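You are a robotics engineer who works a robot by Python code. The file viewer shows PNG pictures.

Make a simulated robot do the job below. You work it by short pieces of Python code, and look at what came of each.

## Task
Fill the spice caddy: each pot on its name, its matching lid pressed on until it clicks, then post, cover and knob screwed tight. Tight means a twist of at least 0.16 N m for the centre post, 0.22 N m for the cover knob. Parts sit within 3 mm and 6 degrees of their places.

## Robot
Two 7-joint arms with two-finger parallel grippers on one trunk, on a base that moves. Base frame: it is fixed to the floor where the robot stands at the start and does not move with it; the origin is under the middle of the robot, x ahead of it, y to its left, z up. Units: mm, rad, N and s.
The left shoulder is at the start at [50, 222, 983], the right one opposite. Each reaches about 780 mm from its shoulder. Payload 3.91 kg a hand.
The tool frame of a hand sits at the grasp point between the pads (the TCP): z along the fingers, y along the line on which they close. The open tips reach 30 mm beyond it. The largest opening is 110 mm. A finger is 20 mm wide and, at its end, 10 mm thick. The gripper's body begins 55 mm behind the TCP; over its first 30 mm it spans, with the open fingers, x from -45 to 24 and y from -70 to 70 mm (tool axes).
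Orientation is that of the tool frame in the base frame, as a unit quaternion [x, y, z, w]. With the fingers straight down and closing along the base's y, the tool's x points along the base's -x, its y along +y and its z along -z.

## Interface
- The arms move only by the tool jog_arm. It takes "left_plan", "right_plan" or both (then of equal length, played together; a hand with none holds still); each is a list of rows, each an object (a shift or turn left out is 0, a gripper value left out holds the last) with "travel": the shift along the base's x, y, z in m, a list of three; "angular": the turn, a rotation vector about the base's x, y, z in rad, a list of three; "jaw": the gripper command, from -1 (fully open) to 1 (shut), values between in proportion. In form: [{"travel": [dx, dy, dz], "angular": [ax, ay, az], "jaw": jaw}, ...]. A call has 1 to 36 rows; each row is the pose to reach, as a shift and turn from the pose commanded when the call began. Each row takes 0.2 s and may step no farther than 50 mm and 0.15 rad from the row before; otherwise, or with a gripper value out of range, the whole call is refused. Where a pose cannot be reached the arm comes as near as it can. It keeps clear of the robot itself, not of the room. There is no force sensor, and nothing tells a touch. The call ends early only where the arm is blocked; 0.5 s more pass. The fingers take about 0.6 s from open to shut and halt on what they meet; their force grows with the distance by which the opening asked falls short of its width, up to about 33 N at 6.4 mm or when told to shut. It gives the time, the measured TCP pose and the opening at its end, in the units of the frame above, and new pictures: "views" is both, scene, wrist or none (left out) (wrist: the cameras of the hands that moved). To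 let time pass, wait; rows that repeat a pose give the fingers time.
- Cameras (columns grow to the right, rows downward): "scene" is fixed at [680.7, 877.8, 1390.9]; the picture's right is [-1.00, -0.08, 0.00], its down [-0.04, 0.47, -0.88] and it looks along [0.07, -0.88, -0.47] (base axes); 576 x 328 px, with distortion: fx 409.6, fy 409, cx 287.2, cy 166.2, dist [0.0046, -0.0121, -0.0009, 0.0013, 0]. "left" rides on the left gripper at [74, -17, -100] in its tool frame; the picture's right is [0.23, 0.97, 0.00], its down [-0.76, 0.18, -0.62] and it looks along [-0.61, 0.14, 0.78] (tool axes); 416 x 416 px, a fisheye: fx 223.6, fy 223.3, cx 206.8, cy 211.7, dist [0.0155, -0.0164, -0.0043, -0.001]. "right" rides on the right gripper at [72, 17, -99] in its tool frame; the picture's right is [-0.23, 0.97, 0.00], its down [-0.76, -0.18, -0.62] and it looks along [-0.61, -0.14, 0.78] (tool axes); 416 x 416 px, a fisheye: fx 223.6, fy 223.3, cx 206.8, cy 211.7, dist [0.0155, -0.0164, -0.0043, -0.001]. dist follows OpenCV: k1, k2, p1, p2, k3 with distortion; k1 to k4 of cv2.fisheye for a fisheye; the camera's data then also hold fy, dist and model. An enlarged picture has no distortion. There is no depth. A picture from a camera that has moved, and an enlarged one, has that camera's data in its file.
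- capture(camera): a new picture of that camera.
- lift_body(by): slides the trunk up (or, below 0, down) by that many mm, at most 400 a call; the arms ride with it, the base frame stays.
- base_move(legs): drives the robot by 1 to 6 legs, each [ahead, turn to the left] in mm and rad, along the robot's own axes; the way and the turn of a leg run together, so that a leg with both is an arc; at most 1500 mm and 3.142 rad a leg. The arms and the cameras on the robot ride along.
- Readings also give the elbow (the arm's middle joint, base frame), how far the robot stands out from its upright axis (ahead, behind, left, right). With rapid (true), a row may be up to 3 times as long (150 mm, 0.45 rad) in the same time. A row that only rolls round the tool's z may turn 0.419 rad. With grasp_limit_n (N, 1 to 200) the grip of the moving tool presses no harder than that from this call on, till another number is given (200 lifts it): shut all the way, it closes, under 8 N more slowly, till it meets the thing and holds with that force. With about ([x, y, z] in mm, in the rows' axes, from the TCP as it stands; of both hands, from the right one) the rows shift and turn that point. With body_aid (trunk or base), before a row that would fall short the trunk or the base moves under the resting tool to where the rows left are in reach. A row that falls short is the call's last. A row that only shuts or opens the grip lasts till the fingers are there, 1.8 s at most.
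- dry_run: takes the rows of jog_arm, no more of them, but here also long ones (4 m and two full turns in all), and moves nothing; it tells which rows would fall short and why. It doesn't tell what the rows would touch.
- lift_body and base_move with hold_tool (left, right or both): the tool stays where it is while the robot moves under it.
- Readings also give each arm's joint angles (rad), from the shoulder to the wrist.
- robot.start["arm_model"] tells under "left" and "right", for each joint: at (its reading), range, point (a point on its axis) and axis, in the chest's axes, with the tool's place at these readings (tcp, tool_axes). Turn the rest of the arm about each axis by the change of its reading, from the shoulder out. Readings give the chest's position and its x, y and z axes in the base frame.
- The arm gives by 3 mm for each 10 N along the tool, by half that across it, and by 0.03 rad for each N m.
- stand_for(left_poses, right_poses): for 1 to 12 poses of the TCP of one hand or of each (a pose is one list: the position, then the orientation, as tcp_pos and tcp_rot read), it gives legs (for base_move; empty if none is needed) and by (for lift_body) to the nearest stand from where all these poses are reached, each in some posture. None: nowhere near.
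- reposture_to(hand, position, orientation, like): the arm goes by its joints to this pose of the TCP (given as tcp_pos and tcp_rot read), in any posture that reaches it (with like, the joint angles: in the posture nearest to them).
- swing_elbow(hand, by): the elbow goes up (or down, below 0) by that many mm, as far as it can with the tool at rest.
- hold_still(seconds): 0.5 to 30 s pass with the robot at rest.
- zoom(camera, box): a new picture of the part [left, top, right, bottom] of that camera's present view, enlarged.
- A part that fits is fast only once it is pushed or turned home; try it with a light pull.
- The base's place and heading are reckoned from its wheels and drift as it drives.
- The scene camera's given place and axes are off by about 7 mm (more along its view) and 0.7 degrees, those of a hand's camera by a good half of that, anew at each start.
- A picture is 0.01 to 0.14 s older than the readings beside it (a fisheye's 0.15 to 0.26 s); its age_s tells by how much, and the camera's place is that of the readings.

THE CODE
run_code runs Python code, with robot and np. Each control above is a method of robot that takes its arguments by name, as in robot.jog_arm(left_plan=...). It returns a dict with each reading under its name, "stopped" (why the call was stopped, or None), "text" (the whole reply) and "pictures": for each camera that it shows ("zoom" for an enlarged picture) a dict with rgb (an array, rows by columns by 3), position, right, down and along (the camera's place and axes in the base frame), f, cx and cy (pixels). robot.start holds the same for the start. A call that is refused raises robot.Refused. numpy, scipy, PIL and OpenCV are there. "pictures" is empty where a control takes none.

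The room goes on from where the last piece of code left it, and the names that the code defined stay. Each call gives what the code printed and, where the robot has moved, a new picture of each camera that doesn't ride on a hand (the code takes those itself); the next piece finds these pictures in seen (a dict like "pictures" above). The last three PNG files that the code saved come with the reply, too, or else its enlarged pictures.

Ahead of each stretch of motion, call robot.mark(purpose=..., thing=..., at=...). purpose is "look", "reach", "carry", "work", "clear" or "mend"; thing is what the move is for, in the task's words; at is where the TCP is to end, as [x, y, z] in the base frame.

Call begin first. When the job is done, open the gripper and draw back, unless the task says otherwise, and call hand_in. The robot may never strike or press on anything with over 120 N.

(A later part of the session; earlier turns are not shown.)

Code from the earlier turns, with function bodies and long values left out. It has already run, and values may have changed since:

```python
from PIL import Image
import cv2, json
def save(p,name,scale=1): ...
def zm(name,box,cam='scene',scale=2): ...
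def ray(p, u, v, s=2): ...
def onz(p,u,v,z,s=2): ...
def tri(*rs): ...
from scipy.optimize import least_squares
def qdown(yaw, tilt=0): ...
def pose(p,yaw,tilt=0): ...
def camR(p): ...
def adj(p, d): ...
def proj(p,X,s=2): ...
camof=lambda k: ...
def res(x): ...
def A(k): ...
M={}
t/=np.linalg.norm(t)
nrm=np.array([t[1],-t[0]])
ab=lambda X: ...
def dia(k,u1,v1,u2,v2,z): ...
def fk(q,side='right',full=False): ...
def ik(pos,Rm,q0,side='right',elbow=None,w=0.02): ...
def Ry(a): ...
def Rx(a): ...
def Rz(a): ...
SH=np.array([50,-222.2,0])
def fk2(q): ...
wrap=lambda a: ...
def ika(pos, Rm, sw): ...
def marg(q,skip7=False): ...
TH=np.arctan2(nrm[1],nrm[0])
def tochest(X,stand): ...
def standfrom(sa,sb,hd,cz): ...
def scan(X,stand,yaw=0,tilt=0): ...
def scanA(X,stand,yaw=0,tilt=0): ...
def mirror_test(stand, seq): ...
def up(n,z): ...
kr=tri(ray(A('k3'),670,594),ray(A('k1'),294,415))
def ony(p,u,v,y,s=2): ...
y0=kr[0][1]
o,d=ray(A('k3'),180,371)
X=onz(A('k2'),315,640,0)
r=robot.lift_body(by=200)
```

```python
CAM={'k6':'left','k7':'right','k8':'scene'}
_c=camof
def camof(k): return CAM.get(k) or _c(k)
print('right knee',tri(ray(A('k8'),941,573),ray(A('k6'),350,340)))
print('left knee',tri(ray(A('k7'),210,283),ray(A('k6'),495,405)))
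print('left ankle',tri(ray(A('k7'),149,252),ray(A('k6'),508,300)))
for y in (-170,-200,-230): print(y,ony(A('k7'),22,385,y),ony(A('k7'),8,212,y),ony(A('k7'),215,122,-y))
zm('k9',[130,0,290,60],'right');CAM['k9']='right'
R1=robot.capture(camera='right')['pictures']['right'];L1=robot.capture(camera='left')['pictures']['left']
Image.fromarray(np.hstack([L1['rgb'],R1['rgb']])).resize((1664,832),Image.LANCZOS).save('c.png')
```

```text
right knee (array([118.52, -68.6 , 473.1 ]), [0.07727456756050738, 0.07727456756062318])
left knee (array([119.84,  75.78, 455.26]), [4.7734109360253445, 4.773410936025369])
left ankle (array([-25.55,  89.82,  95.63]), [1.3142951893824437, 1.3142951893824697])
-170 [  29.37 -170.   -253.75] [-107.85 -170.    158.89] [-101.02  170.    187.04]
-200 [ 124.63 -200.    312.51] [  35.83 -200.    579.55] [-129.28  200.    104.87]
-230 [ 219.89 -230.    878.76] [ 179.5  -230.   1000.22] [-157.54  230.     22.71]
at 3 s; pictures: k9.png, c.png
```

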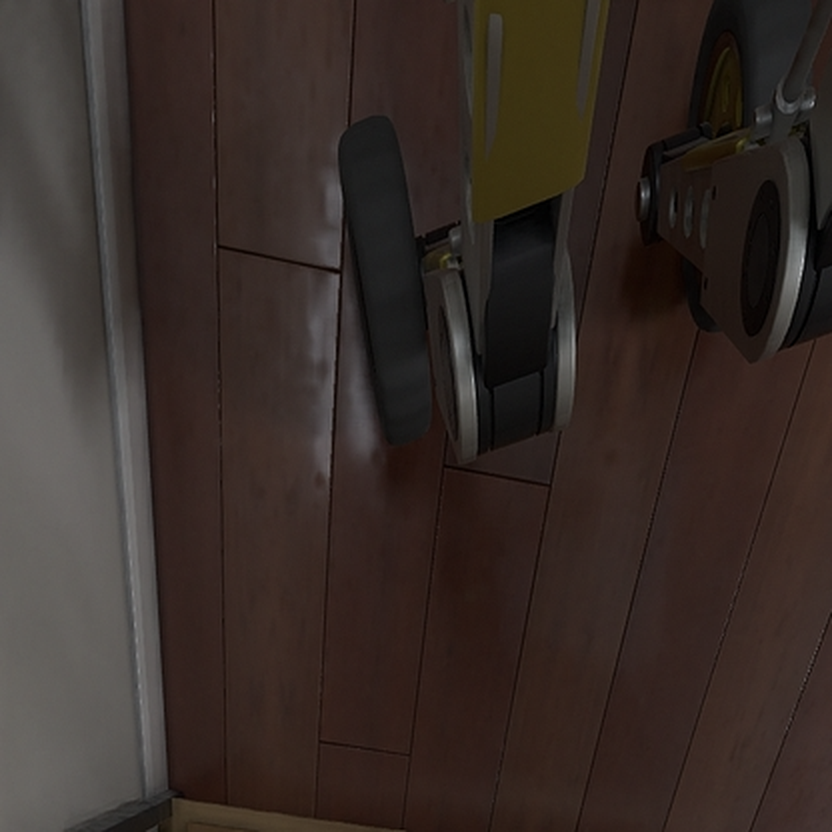

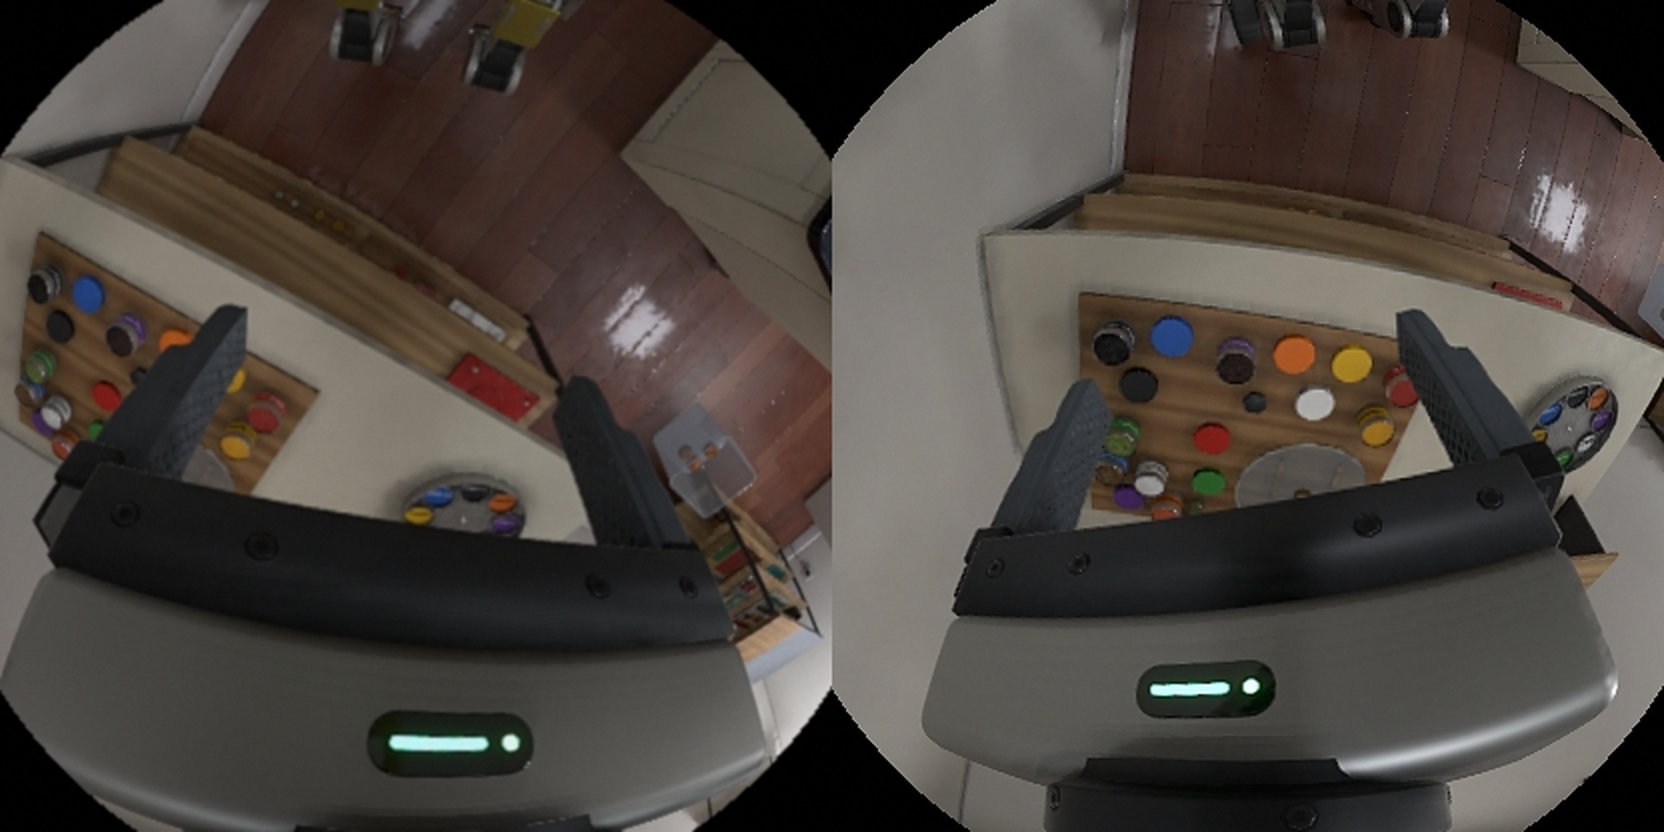

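```python
cur=r
def mirror_test(stand,seq):
    p0=np.array(cur['left_tcp_pos']);rows=[]
    for X,yaw in seq:
        P=tochest(X,stand);P=np.array([P[0],-P[1],P[2]+cur['chest position'][2]])
        rows.append({'travel':list((P-p0)/1000),'angular':[0,0,-yaw]})
    return robot.dry_run(left_plan=rows)['text'][:150]
for hd in (30,36,42):
  h=np.radians(hd);ac=537-22-(157*np.cos(h)+165*np.sin(h));sa=ac+50*np.cos(h)+222*np.sin(h)
  s_=standfrom(sa,105,hd,1184);print(hd,ac,sa)
  for it in ('pepper','cloves','chilli','turmeric','Lcumin','Lpepper','Lpaprika','Lturmeric','Lsalt','knob'):
    via=[900,-50,920] if it not in('chilli','turmeric','Lturmeric','Lsalt') else [800,0,920]
    y1=-1.5 if it not in('chilli','turmeric') else -0.8
    print('  ',it,mirror_test(s_,[(up('stud',920),0),(via,-.5),(up(it,920),y1),(up(it,839 if it[0]=='L' else 870),y1),(up(it,920),y1),(via,-.5),(up('stud',920),0),(up('Schilli',870),0)]))
```

```text
30 296.53401160584315 450.8352817950651
   pepper every row is in reach
   cloves every row is in reach
   chilli every row is in reach
   turmeric every row is in reach
   Lcumin every row is in reach
   Lpepper every row is in reach
   Lpaprika every row is in reach
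   Lturmeric every row is in reach
   Lsalt every row is in reach
   knob every row is in reach
36 290.9997652548752 461.93894098255157
   pepper every row is in reach
   cloves every row is in reach
   chilli every row is in reach
   turmeric every row is in reach
   Lcumin every row is in reach
   Lpepper every row is in reach
   Lpaprika every row is in reach
   Lturmeric every row is in reach
   Lsalt every row is in reach
   knob every row is in reach
42 287.9197123508375 473.62394823637374
   pepper every row is in reach
   cloves every row is in reach
   chilli every row is in reach
   turmeric every row is in reach
   Lcumin every row is in reach
   Lpepper every row is in reach
   Lpaprika every row is in reach
   Lturmeric left hand would fall short: row 3, 5, 6 (row 3: joint 4 at its end (1 is at the shoulder); short by 44.0 mm and 0.175 rad; another posture of the arm 
   Lsalt every row is in reach
   knob every row is in reach
at 3 s; pictures: scene
```

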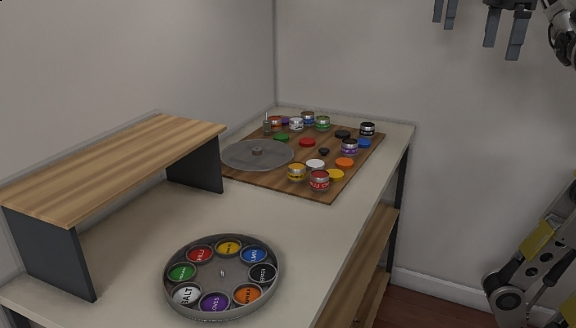

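```python
spices=['salt','cardamom','cloves','chilli','paprika','pepper','cumin','turmeric']
def wd(X,ztcp,S_,th,az):
    w=np.array([X[0]+190*np.sin(th)*np.cos(az),X[1]+190*np.sin(th)*np.sin(az),ztcp+190*np.cos(th)]);return np.linalg.norm(w-S_)
def mintilt(X,ztip,S_,radial=None,lim=577):
    to=np.arctan2(S_[1]-X[1],S_[0]-X[0])
    if radial is None: az=to
    else:
        c=[radial+np.pi/2,radial-np.pi/2];c=min(c,key=lambda a:abs(wrap(a-to)));az=c+np.clip(wrap(to-c),-.38,.38)
    for th in np.arange(0,46):
        a=np.radians(th);P=[X[0]+20*np.sin(a)*np.cos(az),X[1]+20*np.sin(a)*np.sin(az)]
        if wd(X,ztip,S_,a,az) <=lim or False:
            return th
    return 99
def wd(X,ztip,S_,th,az):
    L=215;w=np.array([X[0]+L*np.sin(th)*np.cos(az),X[1]+L*np.sin(th)*np.sin(az),ztip+5+L*np.cos(th)]);return np.linalg.norm(w-S_)
for bs in (70,90,110,130):
    S_=np.r_[nrm*468+t*bs,1184];out=[]
    for n in spices:
        rad=np.arctan2(*(M['S'+n]-M['stud'])[1::-1])
        out.append('%s %d/%d L%d'%(n[:4],mintilt(M[n],838,S_),mintilt(M['S'+n],838,S_,rad),mintilt(M['L'+n],810,S_)))
    print(bs,' | '.join(out),'| post',mintilt(M['post'],835,S_),mintilt(M['stud'],835,S_))
```

```text
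70 salt 0/99 L0 | card 0/18 L0 | clov 0/10 L19 | chil 0/0 L0 | papr 6/0 L0 | pepp 0/0 L0 | cumi 0/0 L0 | turm 0/0 L0 | post 1 0
90 salt 0/26 L0 | card 0/11 L0 | clov 0/4 L23 | chil 0/0 L0 | papr 9/0 L0 | pepp 0/0 L0 | cumi 3/0 L0 | turm 0/0 L0 | post 4 0
110 salt 0/13 L0 | card 0/5 L0 | clov 0/0 L27 | chil 0/0 L0 | papr 11/0 L0 | pepp 0/0 L0 | cumi 7/0 L0 | turm 0/0 L0 | post 6 0
130 salt 2/4 L0 | card 0/0 L0 | clov 0/0 L31 | chil 0/0 L0 | papr 14/0 L0 | pepp 0/0 L0 | cumi 11/0 L0 | turm 0/0 L0 | post 8 0
at 3 s; pictures: none, as the robot has not moved
```

```python
goal=standfrom(468,130,40,1184);print(goal)
x0,y0,h0=cur['robot x, y, heading']
dx,dy=goal[0]-x0,goal[1]-y0;ch=np.arctan2(dy,dx);Ld=np.hypot(dx,dy);print(ch,Ld)
# end the first drive 35 mm short, on the goal heading
g1=np.array(goal[:2])-35*np.array([np.cos(goal[2]),np.sin(goal[2])]);dx,dy=g1[0]-x0,g1[1]-y0;ch=np.arctan2(dy,dx);Ld=np.hypot(dx,dy)
turn2=2*(goal[2]-ch);turn1=goal[2]-turn2-h0;print(turn1,Ld,turn2)
robot.mark(purpose='reach',thing='spice pots',at=[float(v) for v in np.r_[g1+(Rz(goal[2])@[378,-273,0])[:2],1248]])
cur=robot.base_move(legs=[[0,float(turn1)],[float(Ld),float(turn2)]]);print(cur['text'])
R1=robot.capture(camera='right')['pictures']['right'];L1=robot.capture(camera='left')['pictures']['left']
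Image.fromarray(np.hstack([L1['rgb'],R1['rgb']])).resize((1664,832),Image.LANCZOS).save('c.png')
zm('k10',[110,0,290,150],'left');CAM['k10']='left'
```

```text
(np.float64(362.7413126997978), np.float64(150.25953524580473), np.float64(0.33930410878123557), 1184)
0.39315716712520205 395.0846372929193
0.45547256293488175 360.14030531759965 -0.11816845415364619
time: 10.9
left_tcp_pos: [613.8, 268.2, 1242.4]
left_tcp_rot: [-0.173, 0.985, 0.001, 0.0]
left_opening: 110.1
left_joint angles: [2.019, 0.284, -1.243, 1.632, -1.075, 1.96, -1.621]
left_elbow: [493.8, 505.5, 1314.4]
right_tcp_pos: [750.1, -0.0, 1249.6]
right_tcp_rot: [-0.172, 0.985, 0.0, -0.001]
right_opening: 109.8
right_joint angles: [-0.284, 2.395, 0.67, 1.691, -0.759, 1.669, -2.574]
right_elbow: [565.2, -218.8, 1394.7]
trunk travel left (down, up): [-425.0, 58.0]
robot x, y, heading: [303.0, 127.6, 0.349]
stands out: [424.0, 293.0, 351.0, 490.0]
chest position: [302.7, 128.1, 1181.6]
chest axes: [[0.9403, 0.3403, 0.0], [-0.3403, 0.9403, 0.0], [0.0, 0.0, 1.0]]
stopped in leg 2: the robot was blocked (the scanner: something stands in the base's way); the commanded pose is now the measured one
at 11 s; pictures: scene, c.png, k10.png
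```

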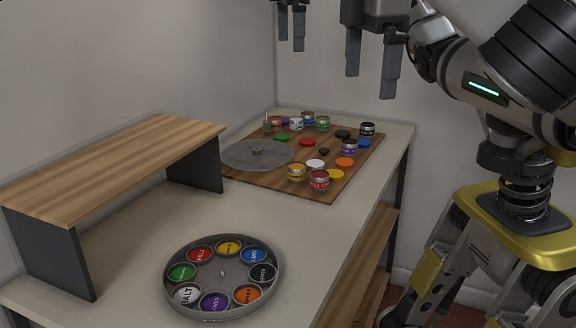

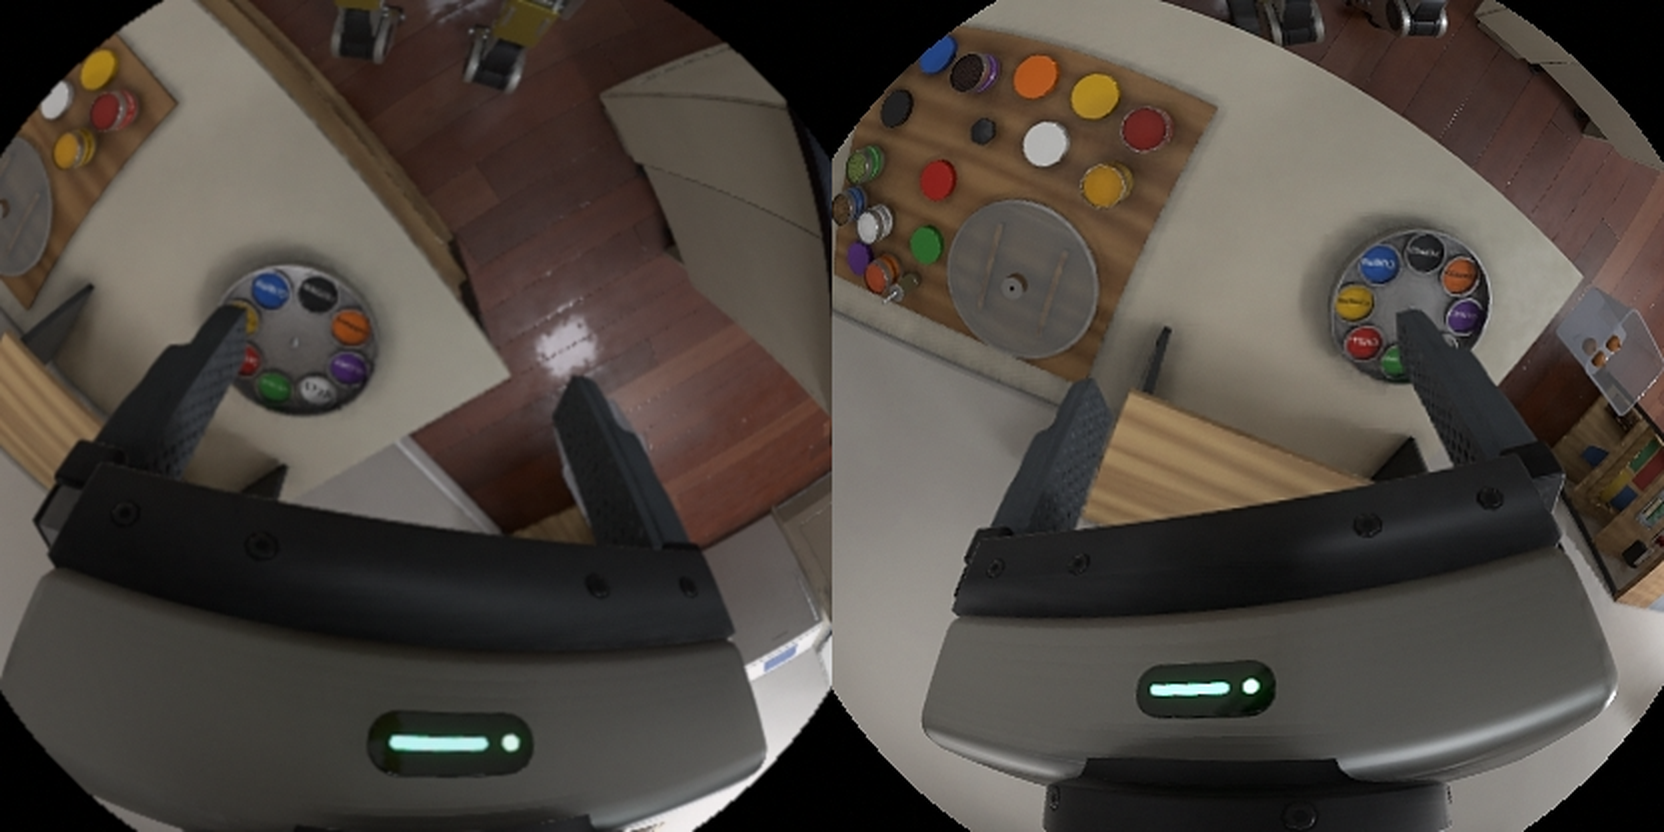

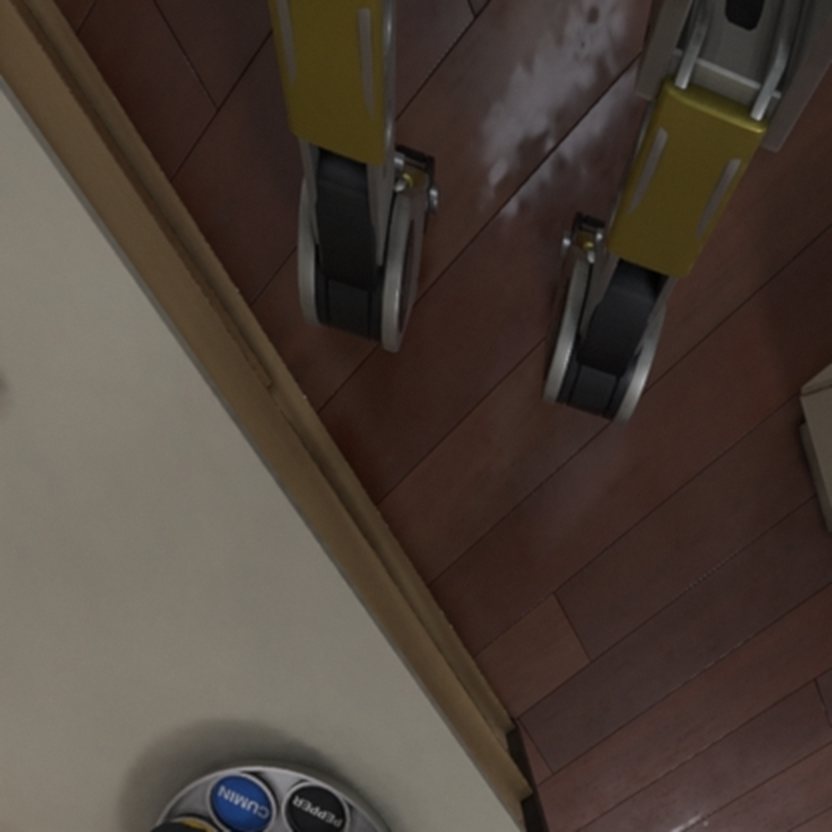

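```python
x0,y0,h0=cur['robot x, y, heading'];print(ab(np.array([x0,y0])),np.degrees(h0-TH))
for dh in (0,4,8,12):
  for cz in (1080,1110):
    h=h0+np.radians(dh);S_=np.array([x0,y0,cz])+Rz(h)@SH;out=[]
    for n in spices:
        rad=np.arctan2(*(M['S'+n]-M['stud'])[1::-1])
        out.append('%s %d/%d L%d'%(n[:4],mintilt(M[n],838,S_),mintilt(M['S'+n],838,S_,rad),mintilt(M['L'+n],810,S_)))
    print(dh,cz,' | '.join(out),'| post',mintilt(M['post'],835,S_),mintilt(M['stud'],835,S_))
def mirror_test(stand,seq):
    p0=np.array(cur['left_tcp_pos']);rows=[];c=np.array(cur['chest position']);hh=cur['robot x, y, heading'][2]
    for X,yaw in seq:
        P=tochest(X,stand);P=Rz(hh)@np.array([P[0],-P[1],P[2]])+c
        rows.append({'travel':list((P-p0)/1000),'angular':[0,0,-yaw]})
    return robot.dry_run(left_plan=rows)['text'][:130]
for dh,cz in ((0,1090),(8,1090),(8,1120)):
  s_=(x0,y0,h0+np.radians(dh),cz);print(dh,cz)
  for it in ('pepper','cloves','chilli','turmeric','Lcumin','Lpepper','Lpaprika','Lturmeric','Lsalt','knob'):
    via=[850,-80,920] if it not in('chilli','turmeric','Lturmeric','Lsalt') else [800,0,920]
    y1=-1.5 if it not in('chilli','turmeric') else -0.8
    print('  ',it,mirror_test(s_,[(up('stud',920),0),(via,-.5),(up(it,920),y1),(up(it,839 if it[0]=='L' else 870),y1),(up(it,920),y1),(via,-.5),(up('stud',920),0),(up('Schilli',870),0)]))
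```

```text
[238.89 225.88] 40.55553364545316
0 1080 salt 2/27 L0 | card 0/18 L0 | clov 0/6 L28 | chil 0/0 L0 | papr 16/0 L0 | pepp 0/0 L0 | cumi 9/0 L0 | turm 0/0 L0 | post 11 0
0 1110 salt 2/29 L0 | card 0/19 L0 | clov 0/6 L30 | chil 0/0 L0 | papr 17/0 L0 | pepp 0/0 L0 | cumi 9/0 L0 | turm 0/0 L0 | post 12 0
4 1080 salt 2/18 L0 | card 0/11 L0 | clov 0/1 L28 | chil 0/0 L0 | papr 15/0 L0 | pepp 0/0 L0 | cumi 9/0 L0 | turm 0/0 L0 | post 10 0
4 1110 salt 2/19 L0 | card 0/12 L0 | clov 0/2 L30 | chil 0/0 L0 | papr 16/0 L0 | pepp 0/0 L0 | cumi 10/0 L0 | turm 0/0 L0 | post 11 0
8 1080 salt 2/10 L0 | card 0/5 L0 | clov 0/0 L28 | chil 0/0 L0 | papr 15/0 L0 | pepp 0/0 L0 | cumi 10/0 L0 | turm 0/0 L0 | post 10 0
8 1110 salt 3/11 L0 | card 0/6 L0 | clov 0/0 L30 | chil 0/0 L0 | papr 16/0 L0 | pepp 0/0 L0 | cumi 11/0 L0 | turm 0/0 L0 | post 11 0
12 1080 salt 3/3 L0 | card 0/0 L0 | clov 0/0 L29 | chil 0/0 L0 | papr 16/0 L0 | pepp 0/0 L0 | cumi 11/0 L0 | turm 0/0 L0 | post 10 0
12 1110 salt 3/3 L0 | card 0/0 L0 | clov 0/0 L31 | chil 0/0 L0 | papr 16/0 L0 | pepp 0/0 L0 | cumi 12/0 L0 | turm 0/0 L0 | post 11 0
0 1090
   pepper every row is in reach
   cloves every row is in reach
   chilli every row is in reach
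   turmeric every row is in reach
   Lcumin every row is in reach
   Lpepper every row is in reach
   Lpaprika every row is in reach
   Lturmeric every row is in reach
   Lsalt every row is in reach
   knob every row is in reach
8 1090
   pepper left hand would fall short: row 3, 4, 5, 6 (row 3: joint 2, 6 at its end (1 is at the shoulder); short by 107.0 mm and 0.192 rad; 
   cloves left hand would fall short: row 3, 4, 5 (row 3: joint 2, 6 at its end (1 is at the shoulder); short by 22.0 mm and 0.052 rad; anot
   chilli every row is in reach
   turmeric every row is in reach
   Lcumin left hand would fall short: row 3, 4, 5, 6 (row 3: joint 2, 6 at its end (1 is at the shoulder); short by 93.0 mm and 0.209 rad; a
   Lpepper every row is in reach
   Lpaprika every row is in reach
   Lturmeric every row is in reach
   Lsalt every row is in reach
   knob every row is in reach
8 1120
   pepper left hand would fall short: row 7, 8 (row 7: joint 1, 2 at its end (1 is at the shoulder); short by 76.0 mm and 0.122 rad; another
   cloves left hand would fall short: row 3, 5, 6, 7, 8 (row 3: joint 2 at its end (1 is at the shoulder); short by 35.0 mm and 0.087 rad; a
   chilli every row is in reach
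   turmeric every row is in reach
   Lcumin left hand would fall short: row 7, 8 (row 7: joint 1, 2 at its end (1 is at the shoulder); short by 76.0 mm and 0.122 rad; another
   Lpepper every row is in reach
   Lpaprika every row is in reach
   Lturmeric every row is in reach
   Lsalt every row is in reach
   knob every row is in reach
at 11 s; pictures: scene
```

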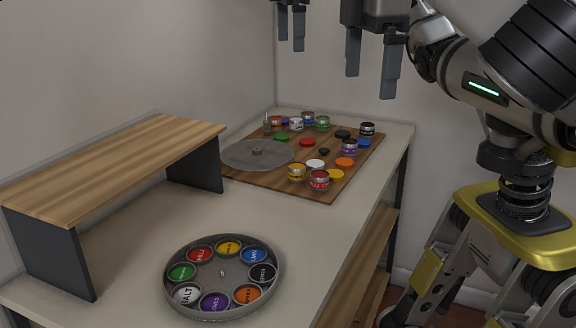

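```python
def zc(name,box,cam='scene',scale=2):
    CAM[name]=cam; return zm(name,box,cam,scale)
zc('a1',[242,105,337,200],'right');zc('a2',[102,125,197,220],'left');zc('a3',[70,20,180,130],'right')
```

```text
at 11 s; pictures: a1.png, a2.png, a3.png
```

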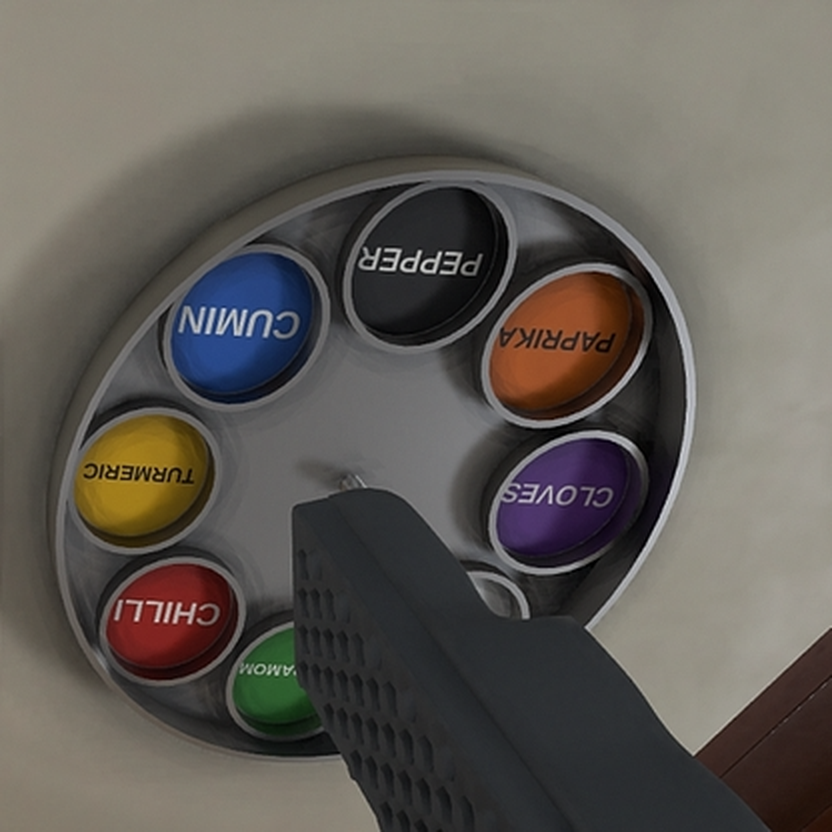

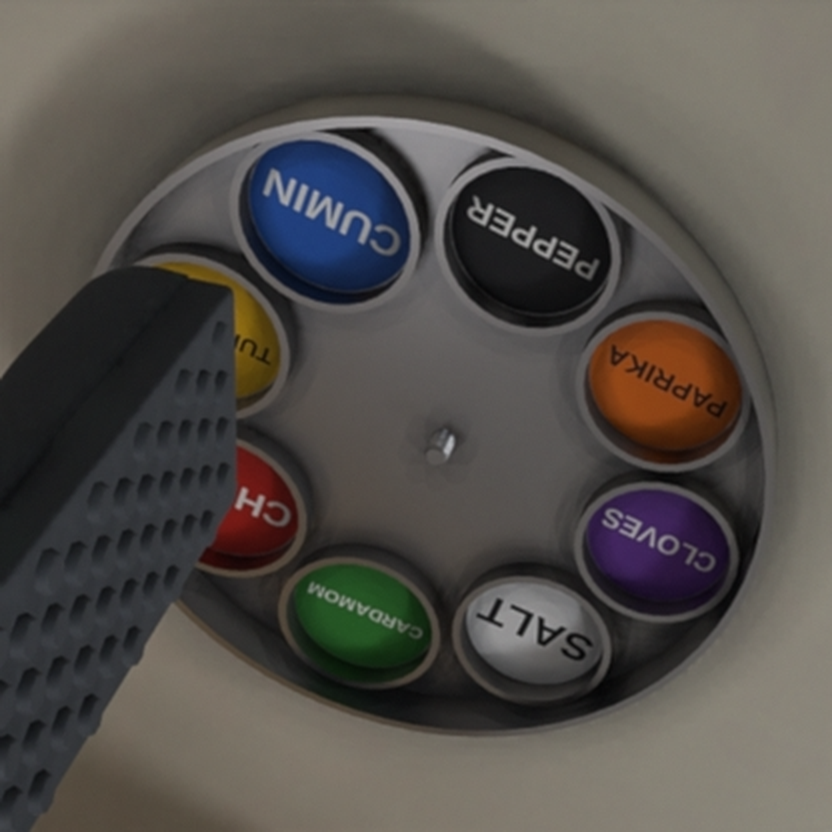

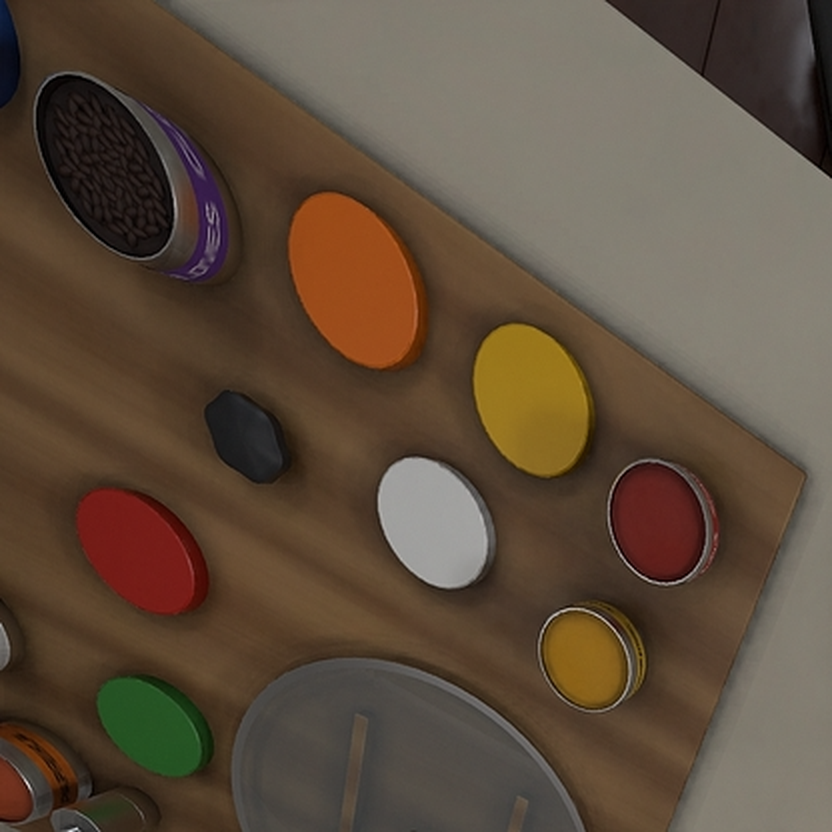

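```python
zc('a4',[0,60,80,160],'right');zc('a5',[50,90,145,185],'right');zc('a6',[255,0,435,102],'scene')
```

```text
at 11 s; pictures: a4.png, a5.png, a6.png
```

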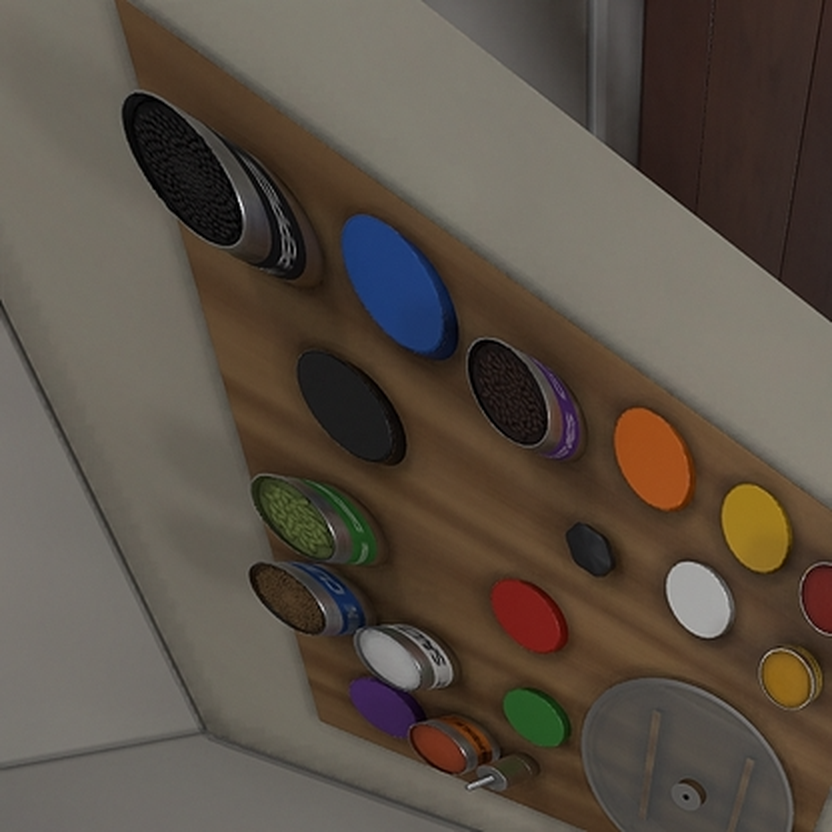

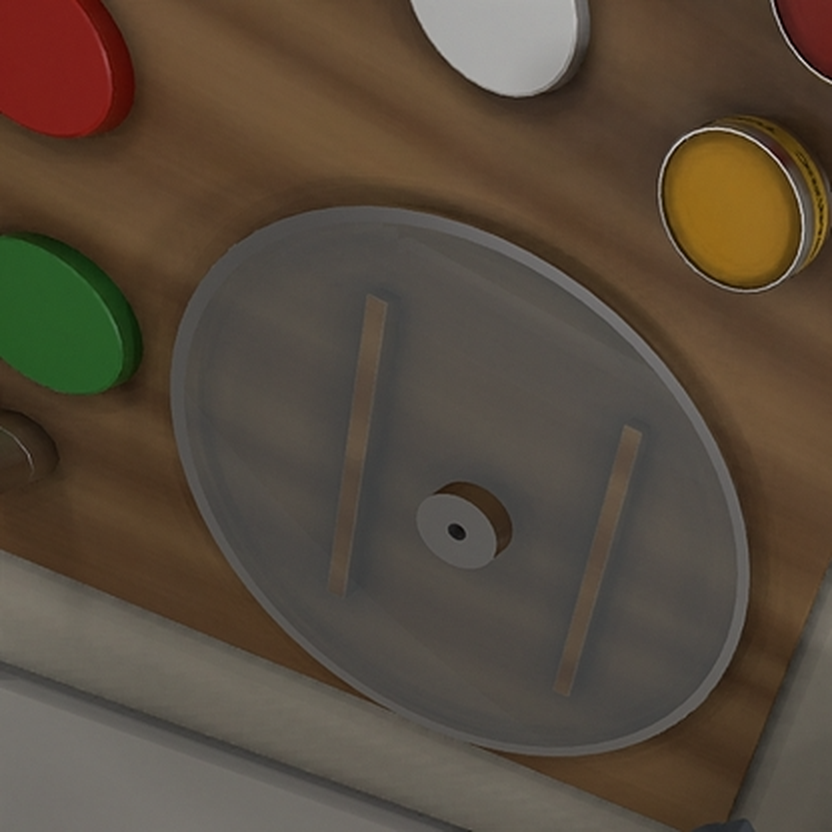

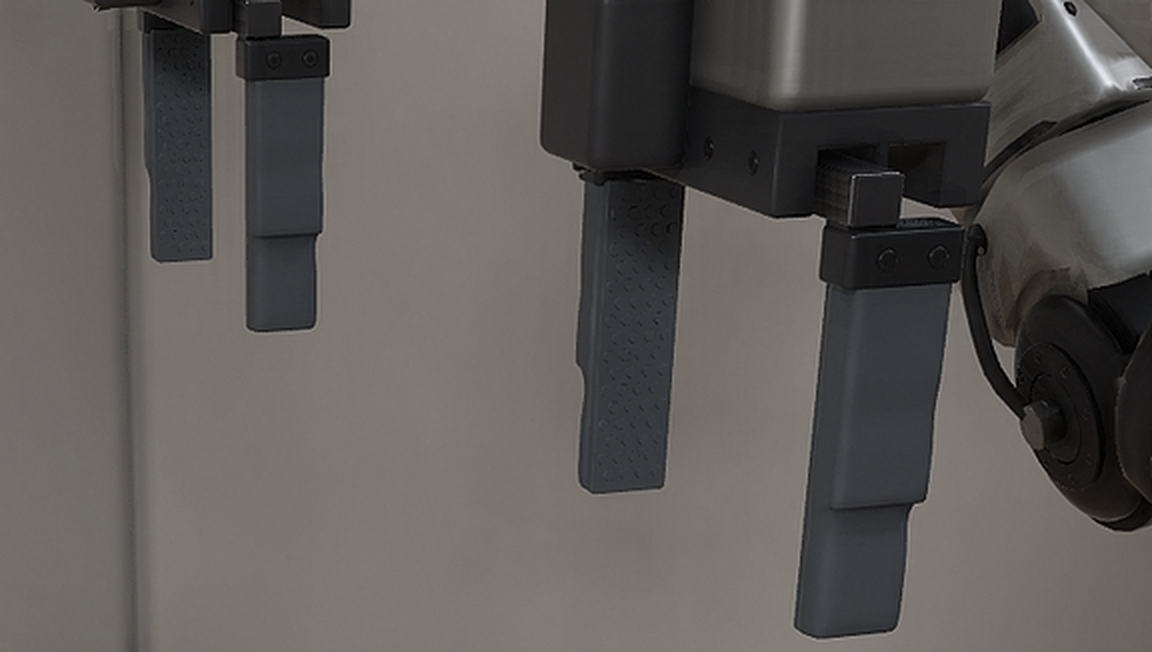

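```python
from scipy import ndimage as ndi
from scipy.optimize import minimize
def sample(p,X,sig=0.7):
    key=('_f',sig)
    im=p.get('_img')
    if im is None: im=ndi.gaussian_filter(p['rgb'].astype(np.float32),(sig,sig,0))
    sh=X.shape[:-1];uv=proj(p,X.reshape(-1,3),1)
    out=np.stack([ndi.map_coordinates(im[...,c],[uv[:,1],uv[:,0]],order=1,mode='constant',cval=np.nan) for c in range(3)],-1)
    return out.reshape(*sh,3)
def rect(p,c,half,n=600,R=np.eye(3)):
    g=np.linspace(-half,half,n);xx,yy=np.meshgrid(g,-g)
    X=np.array(c)+xx[...,None]*R[:,0]+yy[...,None]*R[:,1]
    uv=proj(p,X.reshape(-1,3),1).astype(np.float32)
    return cv2.remap(p['rgb'],uv[:,0].reshape(n,n),uv[:,1].reshape(n,n),cv2.INTER_CUBIC)
def fitc(p,c,r,search=6,dr=1.5,mode='edge',R=np.eye(3),arc=None,w=1.5,fixr=False):
    # circle in the plane through c (axes R); returns centre, radius, inlier share, rms, points
    c=np.array(c,float);half=r+search+dr+4;res_=0.2;n=int(2*half/res_)+1
    im=rect(p,c,half,n,R).astype(np.float32);res_=2*half/(n-1)
    pxmm=np.linalg.norm(c-p['position'])/p['f'];sg=max(0.6*pxmm/res_,1.0)
    im=np.sqrt(im+10)*16
    if mode=='ridge':
        g=im.mean(2);F=ndi.gaussian_filter(g,sg)-ndi.gaussian_filter(g,sg*2.5+1)
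        val=lambda u,v,ca,sa:ndi.map_coordinates(F,[v,u],order=1,mode='nearest')
    else:
        gx=[ndi.gaussian_filter(im[...,k],sg,order=(0,1)) for k in range(3)];gy=[-ndi.gaussian_filter(im[...,k],sg,order=(1,0)) for k in range(3)]
        def val(u,v,ca,sa):
            d=np.array([ndi.map_coordinates(gx[k],[v,u],order=1,mode='nearest')*ca+ndi.map_coordinates(gy[k],[v,u],order=1,mode='nearest')*sa for k in range(3)])
            return np.sqrt((d**2).sum(0)) if mode=='edge' else (d.sum(0) if mode=='up' else -d.sum(0))
    an=np.linspace(0,2*np.pi,120,endpoint=False) if arc is None else np.array(arc);ca,sa=np.cos(an),np.sin(an)
    def V(x,y,rr):
        u=(x+rr*ca+half)/res_;v=(half-(y+rr*sa))/res_;return val(u,v,ca+0*u,sa+0*u)
    g=np.arange(-search,search+.01,.4);xs,ys,rs=np.meshgrid(g,g,r+np.arange(-dr,dr+.01,.3) if dr>0 else [r],indexing='ij')
    sc=V(xs[...,None],ys[...,None],rs[...,None]);sc=np.sqrt(np.maximum(sc,0)).mean(-1);i=np.unravel_index(sc.argmax(),sc.shape);x,y,rr=xs[i],ys[i],rs[i]
    for ww in (w*0.6,w*0.4):
        o=np.arange(-ww,ww+.001,.05)[:,None];s=V(x,y,rr+o);j=s.argmax(0);ok=(j>0)&(j<len(o)-1)&(s.max(0)>0.25*np.median(s.max(0)))
        px=(x+(rr+o[j,0])*ca)[ok];py=(y+(rr+o[j,0])*sa)[ok]
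        if ok.sum()<10: return None
        f=lambda q:np.hypot(px-q[0],py-q[1])-(r if fixr else q[2])
        s_=least_squares(f,[x,y,rr],loss='cauchy',f_scale=0.12);x,y,rr=s_.x
        if fixr: rr=r
    e=f(s_.x);inl=abs(e)<0.35
    return dict(c=c+x*R[:,0]+y*R[:,1],r=rr,inl=inl.sum()/len(an),rms=float(np.sqrt(np.mean(e[inl]**2))),pts=c+px[inl,None]*R[:,0]+py[inl,None]*R[:,1])
def show(p,fits,name,s=2,extra=()):
    im=cv2.resize(p['rgb'],None,fx=s,fy=s,interpolation=cv2.INTER_CUBIC)
    for f in fits:
        if f is None: continue
        for u,v in proj(p,f['pts'],s): cv2.circle(im,(int(round(u*8)),int(round(v*8))),8,(0,255,255),-1,cv2.LINE_AA,3)
    for P_,col in extra:
        for u,v in proj(p,P_,s):
            if abs(u)<5000 and abs(v)<5000: cv2.circle(im,(int(round(u*8)),int(round(v*8))),8,col,-1,cv2.LINE_AA,3)
    Image.fromarray(im).save(name);return im
def circ(c,r,n=90,R=np.eye(3)):
    a=np.linspace(0,2*np.pi,n,endpoint=False);return np.array(c)+r*np.cos(a)[:,None]*R[:,0]+r*np.sin(a)[:,None]*R[:,1]
zc('a7',[158,226,290,328],'scene')
ims=[rect(A(k),[876,245,820],130,560) for k in ('a7','a1','a2')]
Image.fromarray(np.hstack(ims)).save('c.png')
```

```text
at 11 s; pictures: a7.png, c.png
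```

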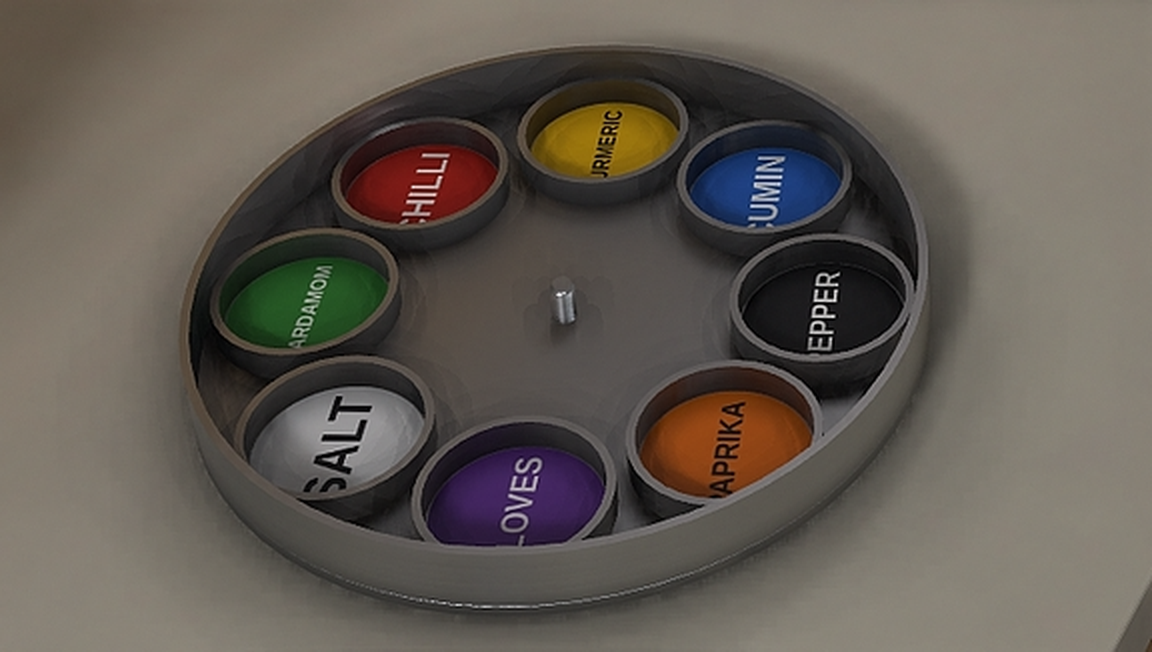

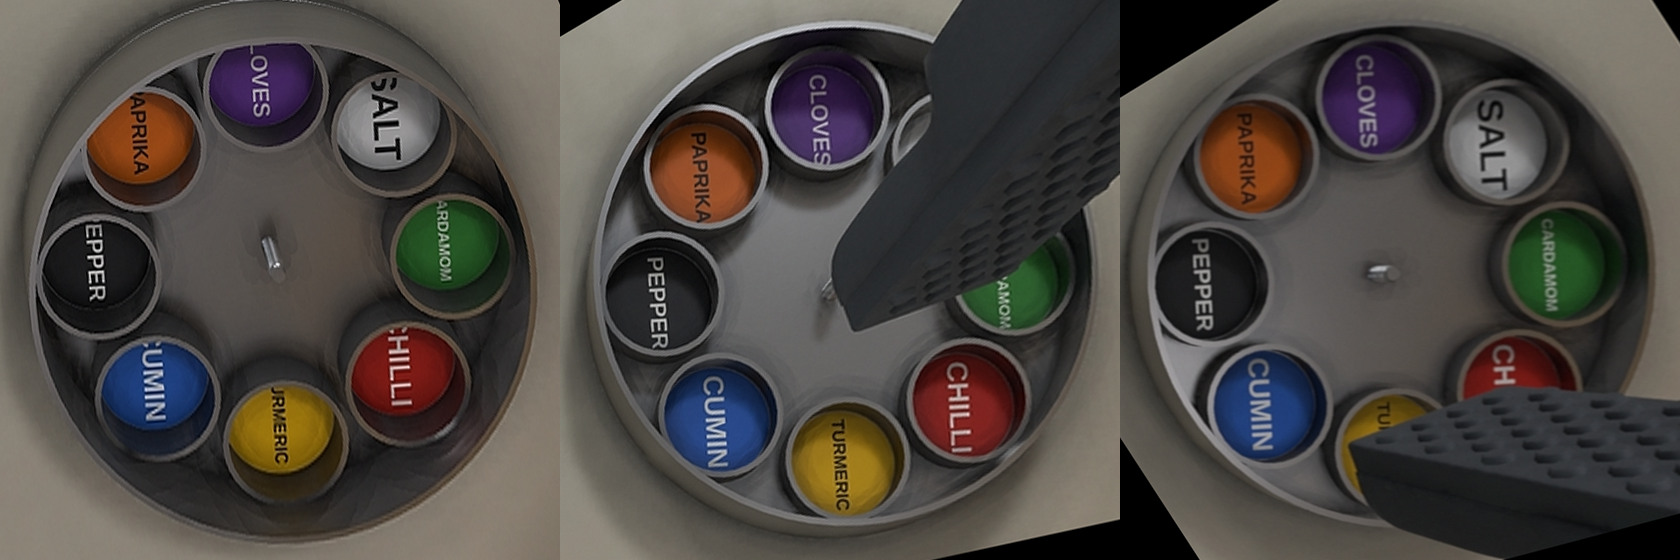

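```python
import inspect
def fitc(p,c,r,search=6,dr=1.5,mode='edge',R=np.eye(3),arc=None,w=1.5,fixr=False,band=0):
    c=np.array(c,float);half=r+search+dr+5;res_=0.2;n=int(2*half/res_)+1
    im=rect(p,c,half,n,R).astype(np.float32);res_=2*half/(n-1)
    pxmm=np.linalg.norm(c-p['position'])/p['f'];sg=max(0.6*pxmm/res_,1.0)
    im=np.sqrt(im+10)*16
    gx=[ndi.gaussian_filter(im[...,k],sg,order=(0,1)) for k in range(3)];gy=[-ndi.gaussian_filter(im[...,k],sg,order=(1,0)) for k in range(3)]
    if mode!='edge': gx=[sum(gx)/2];gy=[sum(gy)/2]
    an=np.linspace(0,2*np.pi,120,endpoint=False) if arc is None else np.array(arc);ca,sa=np.cos(an),np.sin(an)
    def D(x,y,rr):
        u=(x+rr*ca+half)/res_;v=(half-(y+rr*sa))/res_
        return np.array([ndi.map_coordinates(a,[v,u],order=1,mode='nearest')*ca+ndi.map_coordinates(b,[v,u],order=1,mode='nearest')*sa for a,b in zip(gx,gy)])
    def V(x,y,rr):
        if mode=='edge': return np.sqrt((D(x,y,rr)**2).sum(0))
        if mode=='up': return D(x,y,rr)[0]
        if mode=='down': return -D(x,y,rr)[0]
        b=max(band/2,sg*res_);return D(x,y,rr-b)[0]-D(x,y,rr+b)[0]
    g=np.arange(-search,search+.01,.5);xs,ys,rs=np.meshgrid(g,g,r+np.arange(-dr,dr+.01,.4) if dr>0 else [r],indexing='ij')
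    sc=V(xs[...,None],ys[...,None],rs[...,None]);sc=np.sqrt(np.maximum(sc,0)).mean(-1);i=np.unravel_index(sc.argmax(),sc.shape);x,y,rr=xs[i],ys[i],rs[i]
    for ww in (w*0.6,w*0.45):
        o=np.arange(-ww,ww+.001,.04)[:,None];s=V(x,y,rr+o);j=s.argmax(0);ok=(j>0)&(j<len(o)-1)&(s.max(0)>0.25*np.median(s.max(0)))
        px=(x+(rr+o[j,0])*ca)[ok];py=(y+(rr+o[j,0])*sa)[ok]
        if ok.sum()<10: return None
        f=lambda q:np.hypot(px-q[0],py-q[1])-(r if fixr else q[2])
        s_=least_squares(f,[x,y,rr],loss='cauchy',f_scale=0.12);x,y,rr=s_.x
        if fixr: rr=r
    e=f(s_.x);inl=abs(e)<0.35
    return dict(c=c+x*R[:,0]+y*R[:,1],r=rr,inl=inl.sum()/len(an),rms=float(np.sqrt(np.mean(e[inl]**2))),pts=c+px[inl,None]*R[:,0]+py[inl,None]*R[:,1])
OB={}  # (view,name) -> pixel points (scale 1)
def grab(k,n,c,r,keep=0.5,**kw):
    p=A(k);f=fitc(p,c,r,**kw)
    if f is None: print(k,n,'none');return None
    print(k,'%-10s'%n,f['c'],'r %.2f inl %.2f rms %.2f'%(f['r'],f['inl'],f['rms']),'' if f['inl']>=keep else 'DROP')
    if f['inl']>=keep: OB[k,n]=proj(p,f['pts'],1)
    return f
ims=[]
for k,ns in (('a7',spices),('a1',['pepper','cumin','paprika','cloves','turmeric','chilli']),('a2',['cumin','pepper','paprika','cloves','salt','cardamom'])):
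    fs=[grab(k,'S'+n,M['S'+n],27.6,search=13,dr=1.2,mode='band',band=2.5) for n in ns]
    show(A(k),fs,k+'o.png')
```

```text
a7 Ssalt      [929.  312.7 820. ] r 27.92 inl 0.94 rms 0.15 
a7 Scardamom  [956.41 255.95 820.  ] r 27.87 inl 0.99 rms 0.10 
a7 Scloves    [869.47 333.41 820.  ] r 27.80 inl 0.78 rms 0.09 
a7 Schilli    [935.62 196.49 820.  ] r 27.79 inl 0.97 rms 0.11 
a7 Spaprika   [812.57 305.93 820.  ] r 27.83 inl 0.81 rms 0.12 
a7 Spepper    [791.82 246.36 820.  ] r 27.78 inl 0.96 rms 0.11 
a7 Scumin     [819.21 189.75 820.  ] r 27.84 inl 0.93 rms 0.09 
a7 Sturmeric  [878.76 169.15 820.  ] r 27.94 inl 0.89 rms 0.13 
a1 Spepper    [793.27 238.52 820.  ] r 27.57 inl 1.00 rms 0.10 
a1 Scumin     [820.48 182.18 820.  ] r 27.60 inl 0.96 rms 0.09 
a1 Spaprika   [813.79 297.64 820.  ] r 27.66 inl 1.00 rms 0.08 
a1 Scloves    [870.08 324.99 820.  ] r 27.64 inl 0.90 rms 0.08 
a1 Sturmeric  [879.66 161.65 820.  ] r 27.63 inl 0.88 rms 0.10 
a1 Schilli    [936.02 189.01 820.  ] r 27.60 inl 1.00 rms 0.10 
a2 Scumin     [815.58 186.26 820.  ] r 27.64 inl 0.99 rms 0.13 
a2 Spepper    [788.4  242.94 820.  ] r 27.59 inl 0.99 rms 0.13 
a2 Spaprika   [809.18 302.48 820.  ] r 27.82 inl 0.88 rms 0.13 
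a2 Scloves    [866.05 329.89 820.  ] r 27.84 inl 1.00 rms 0.10 
a2 Ssalt      [925.24 308.92 820.  ] r 28.06 inl 0.84 rms 0.15 
a2 Scardamom  [952.73 252.27 820.  ] r 27.82 inl 1.00 rms 0.09
at 11 s; pictures: a7o.png, a1o.png, a2o.png
```

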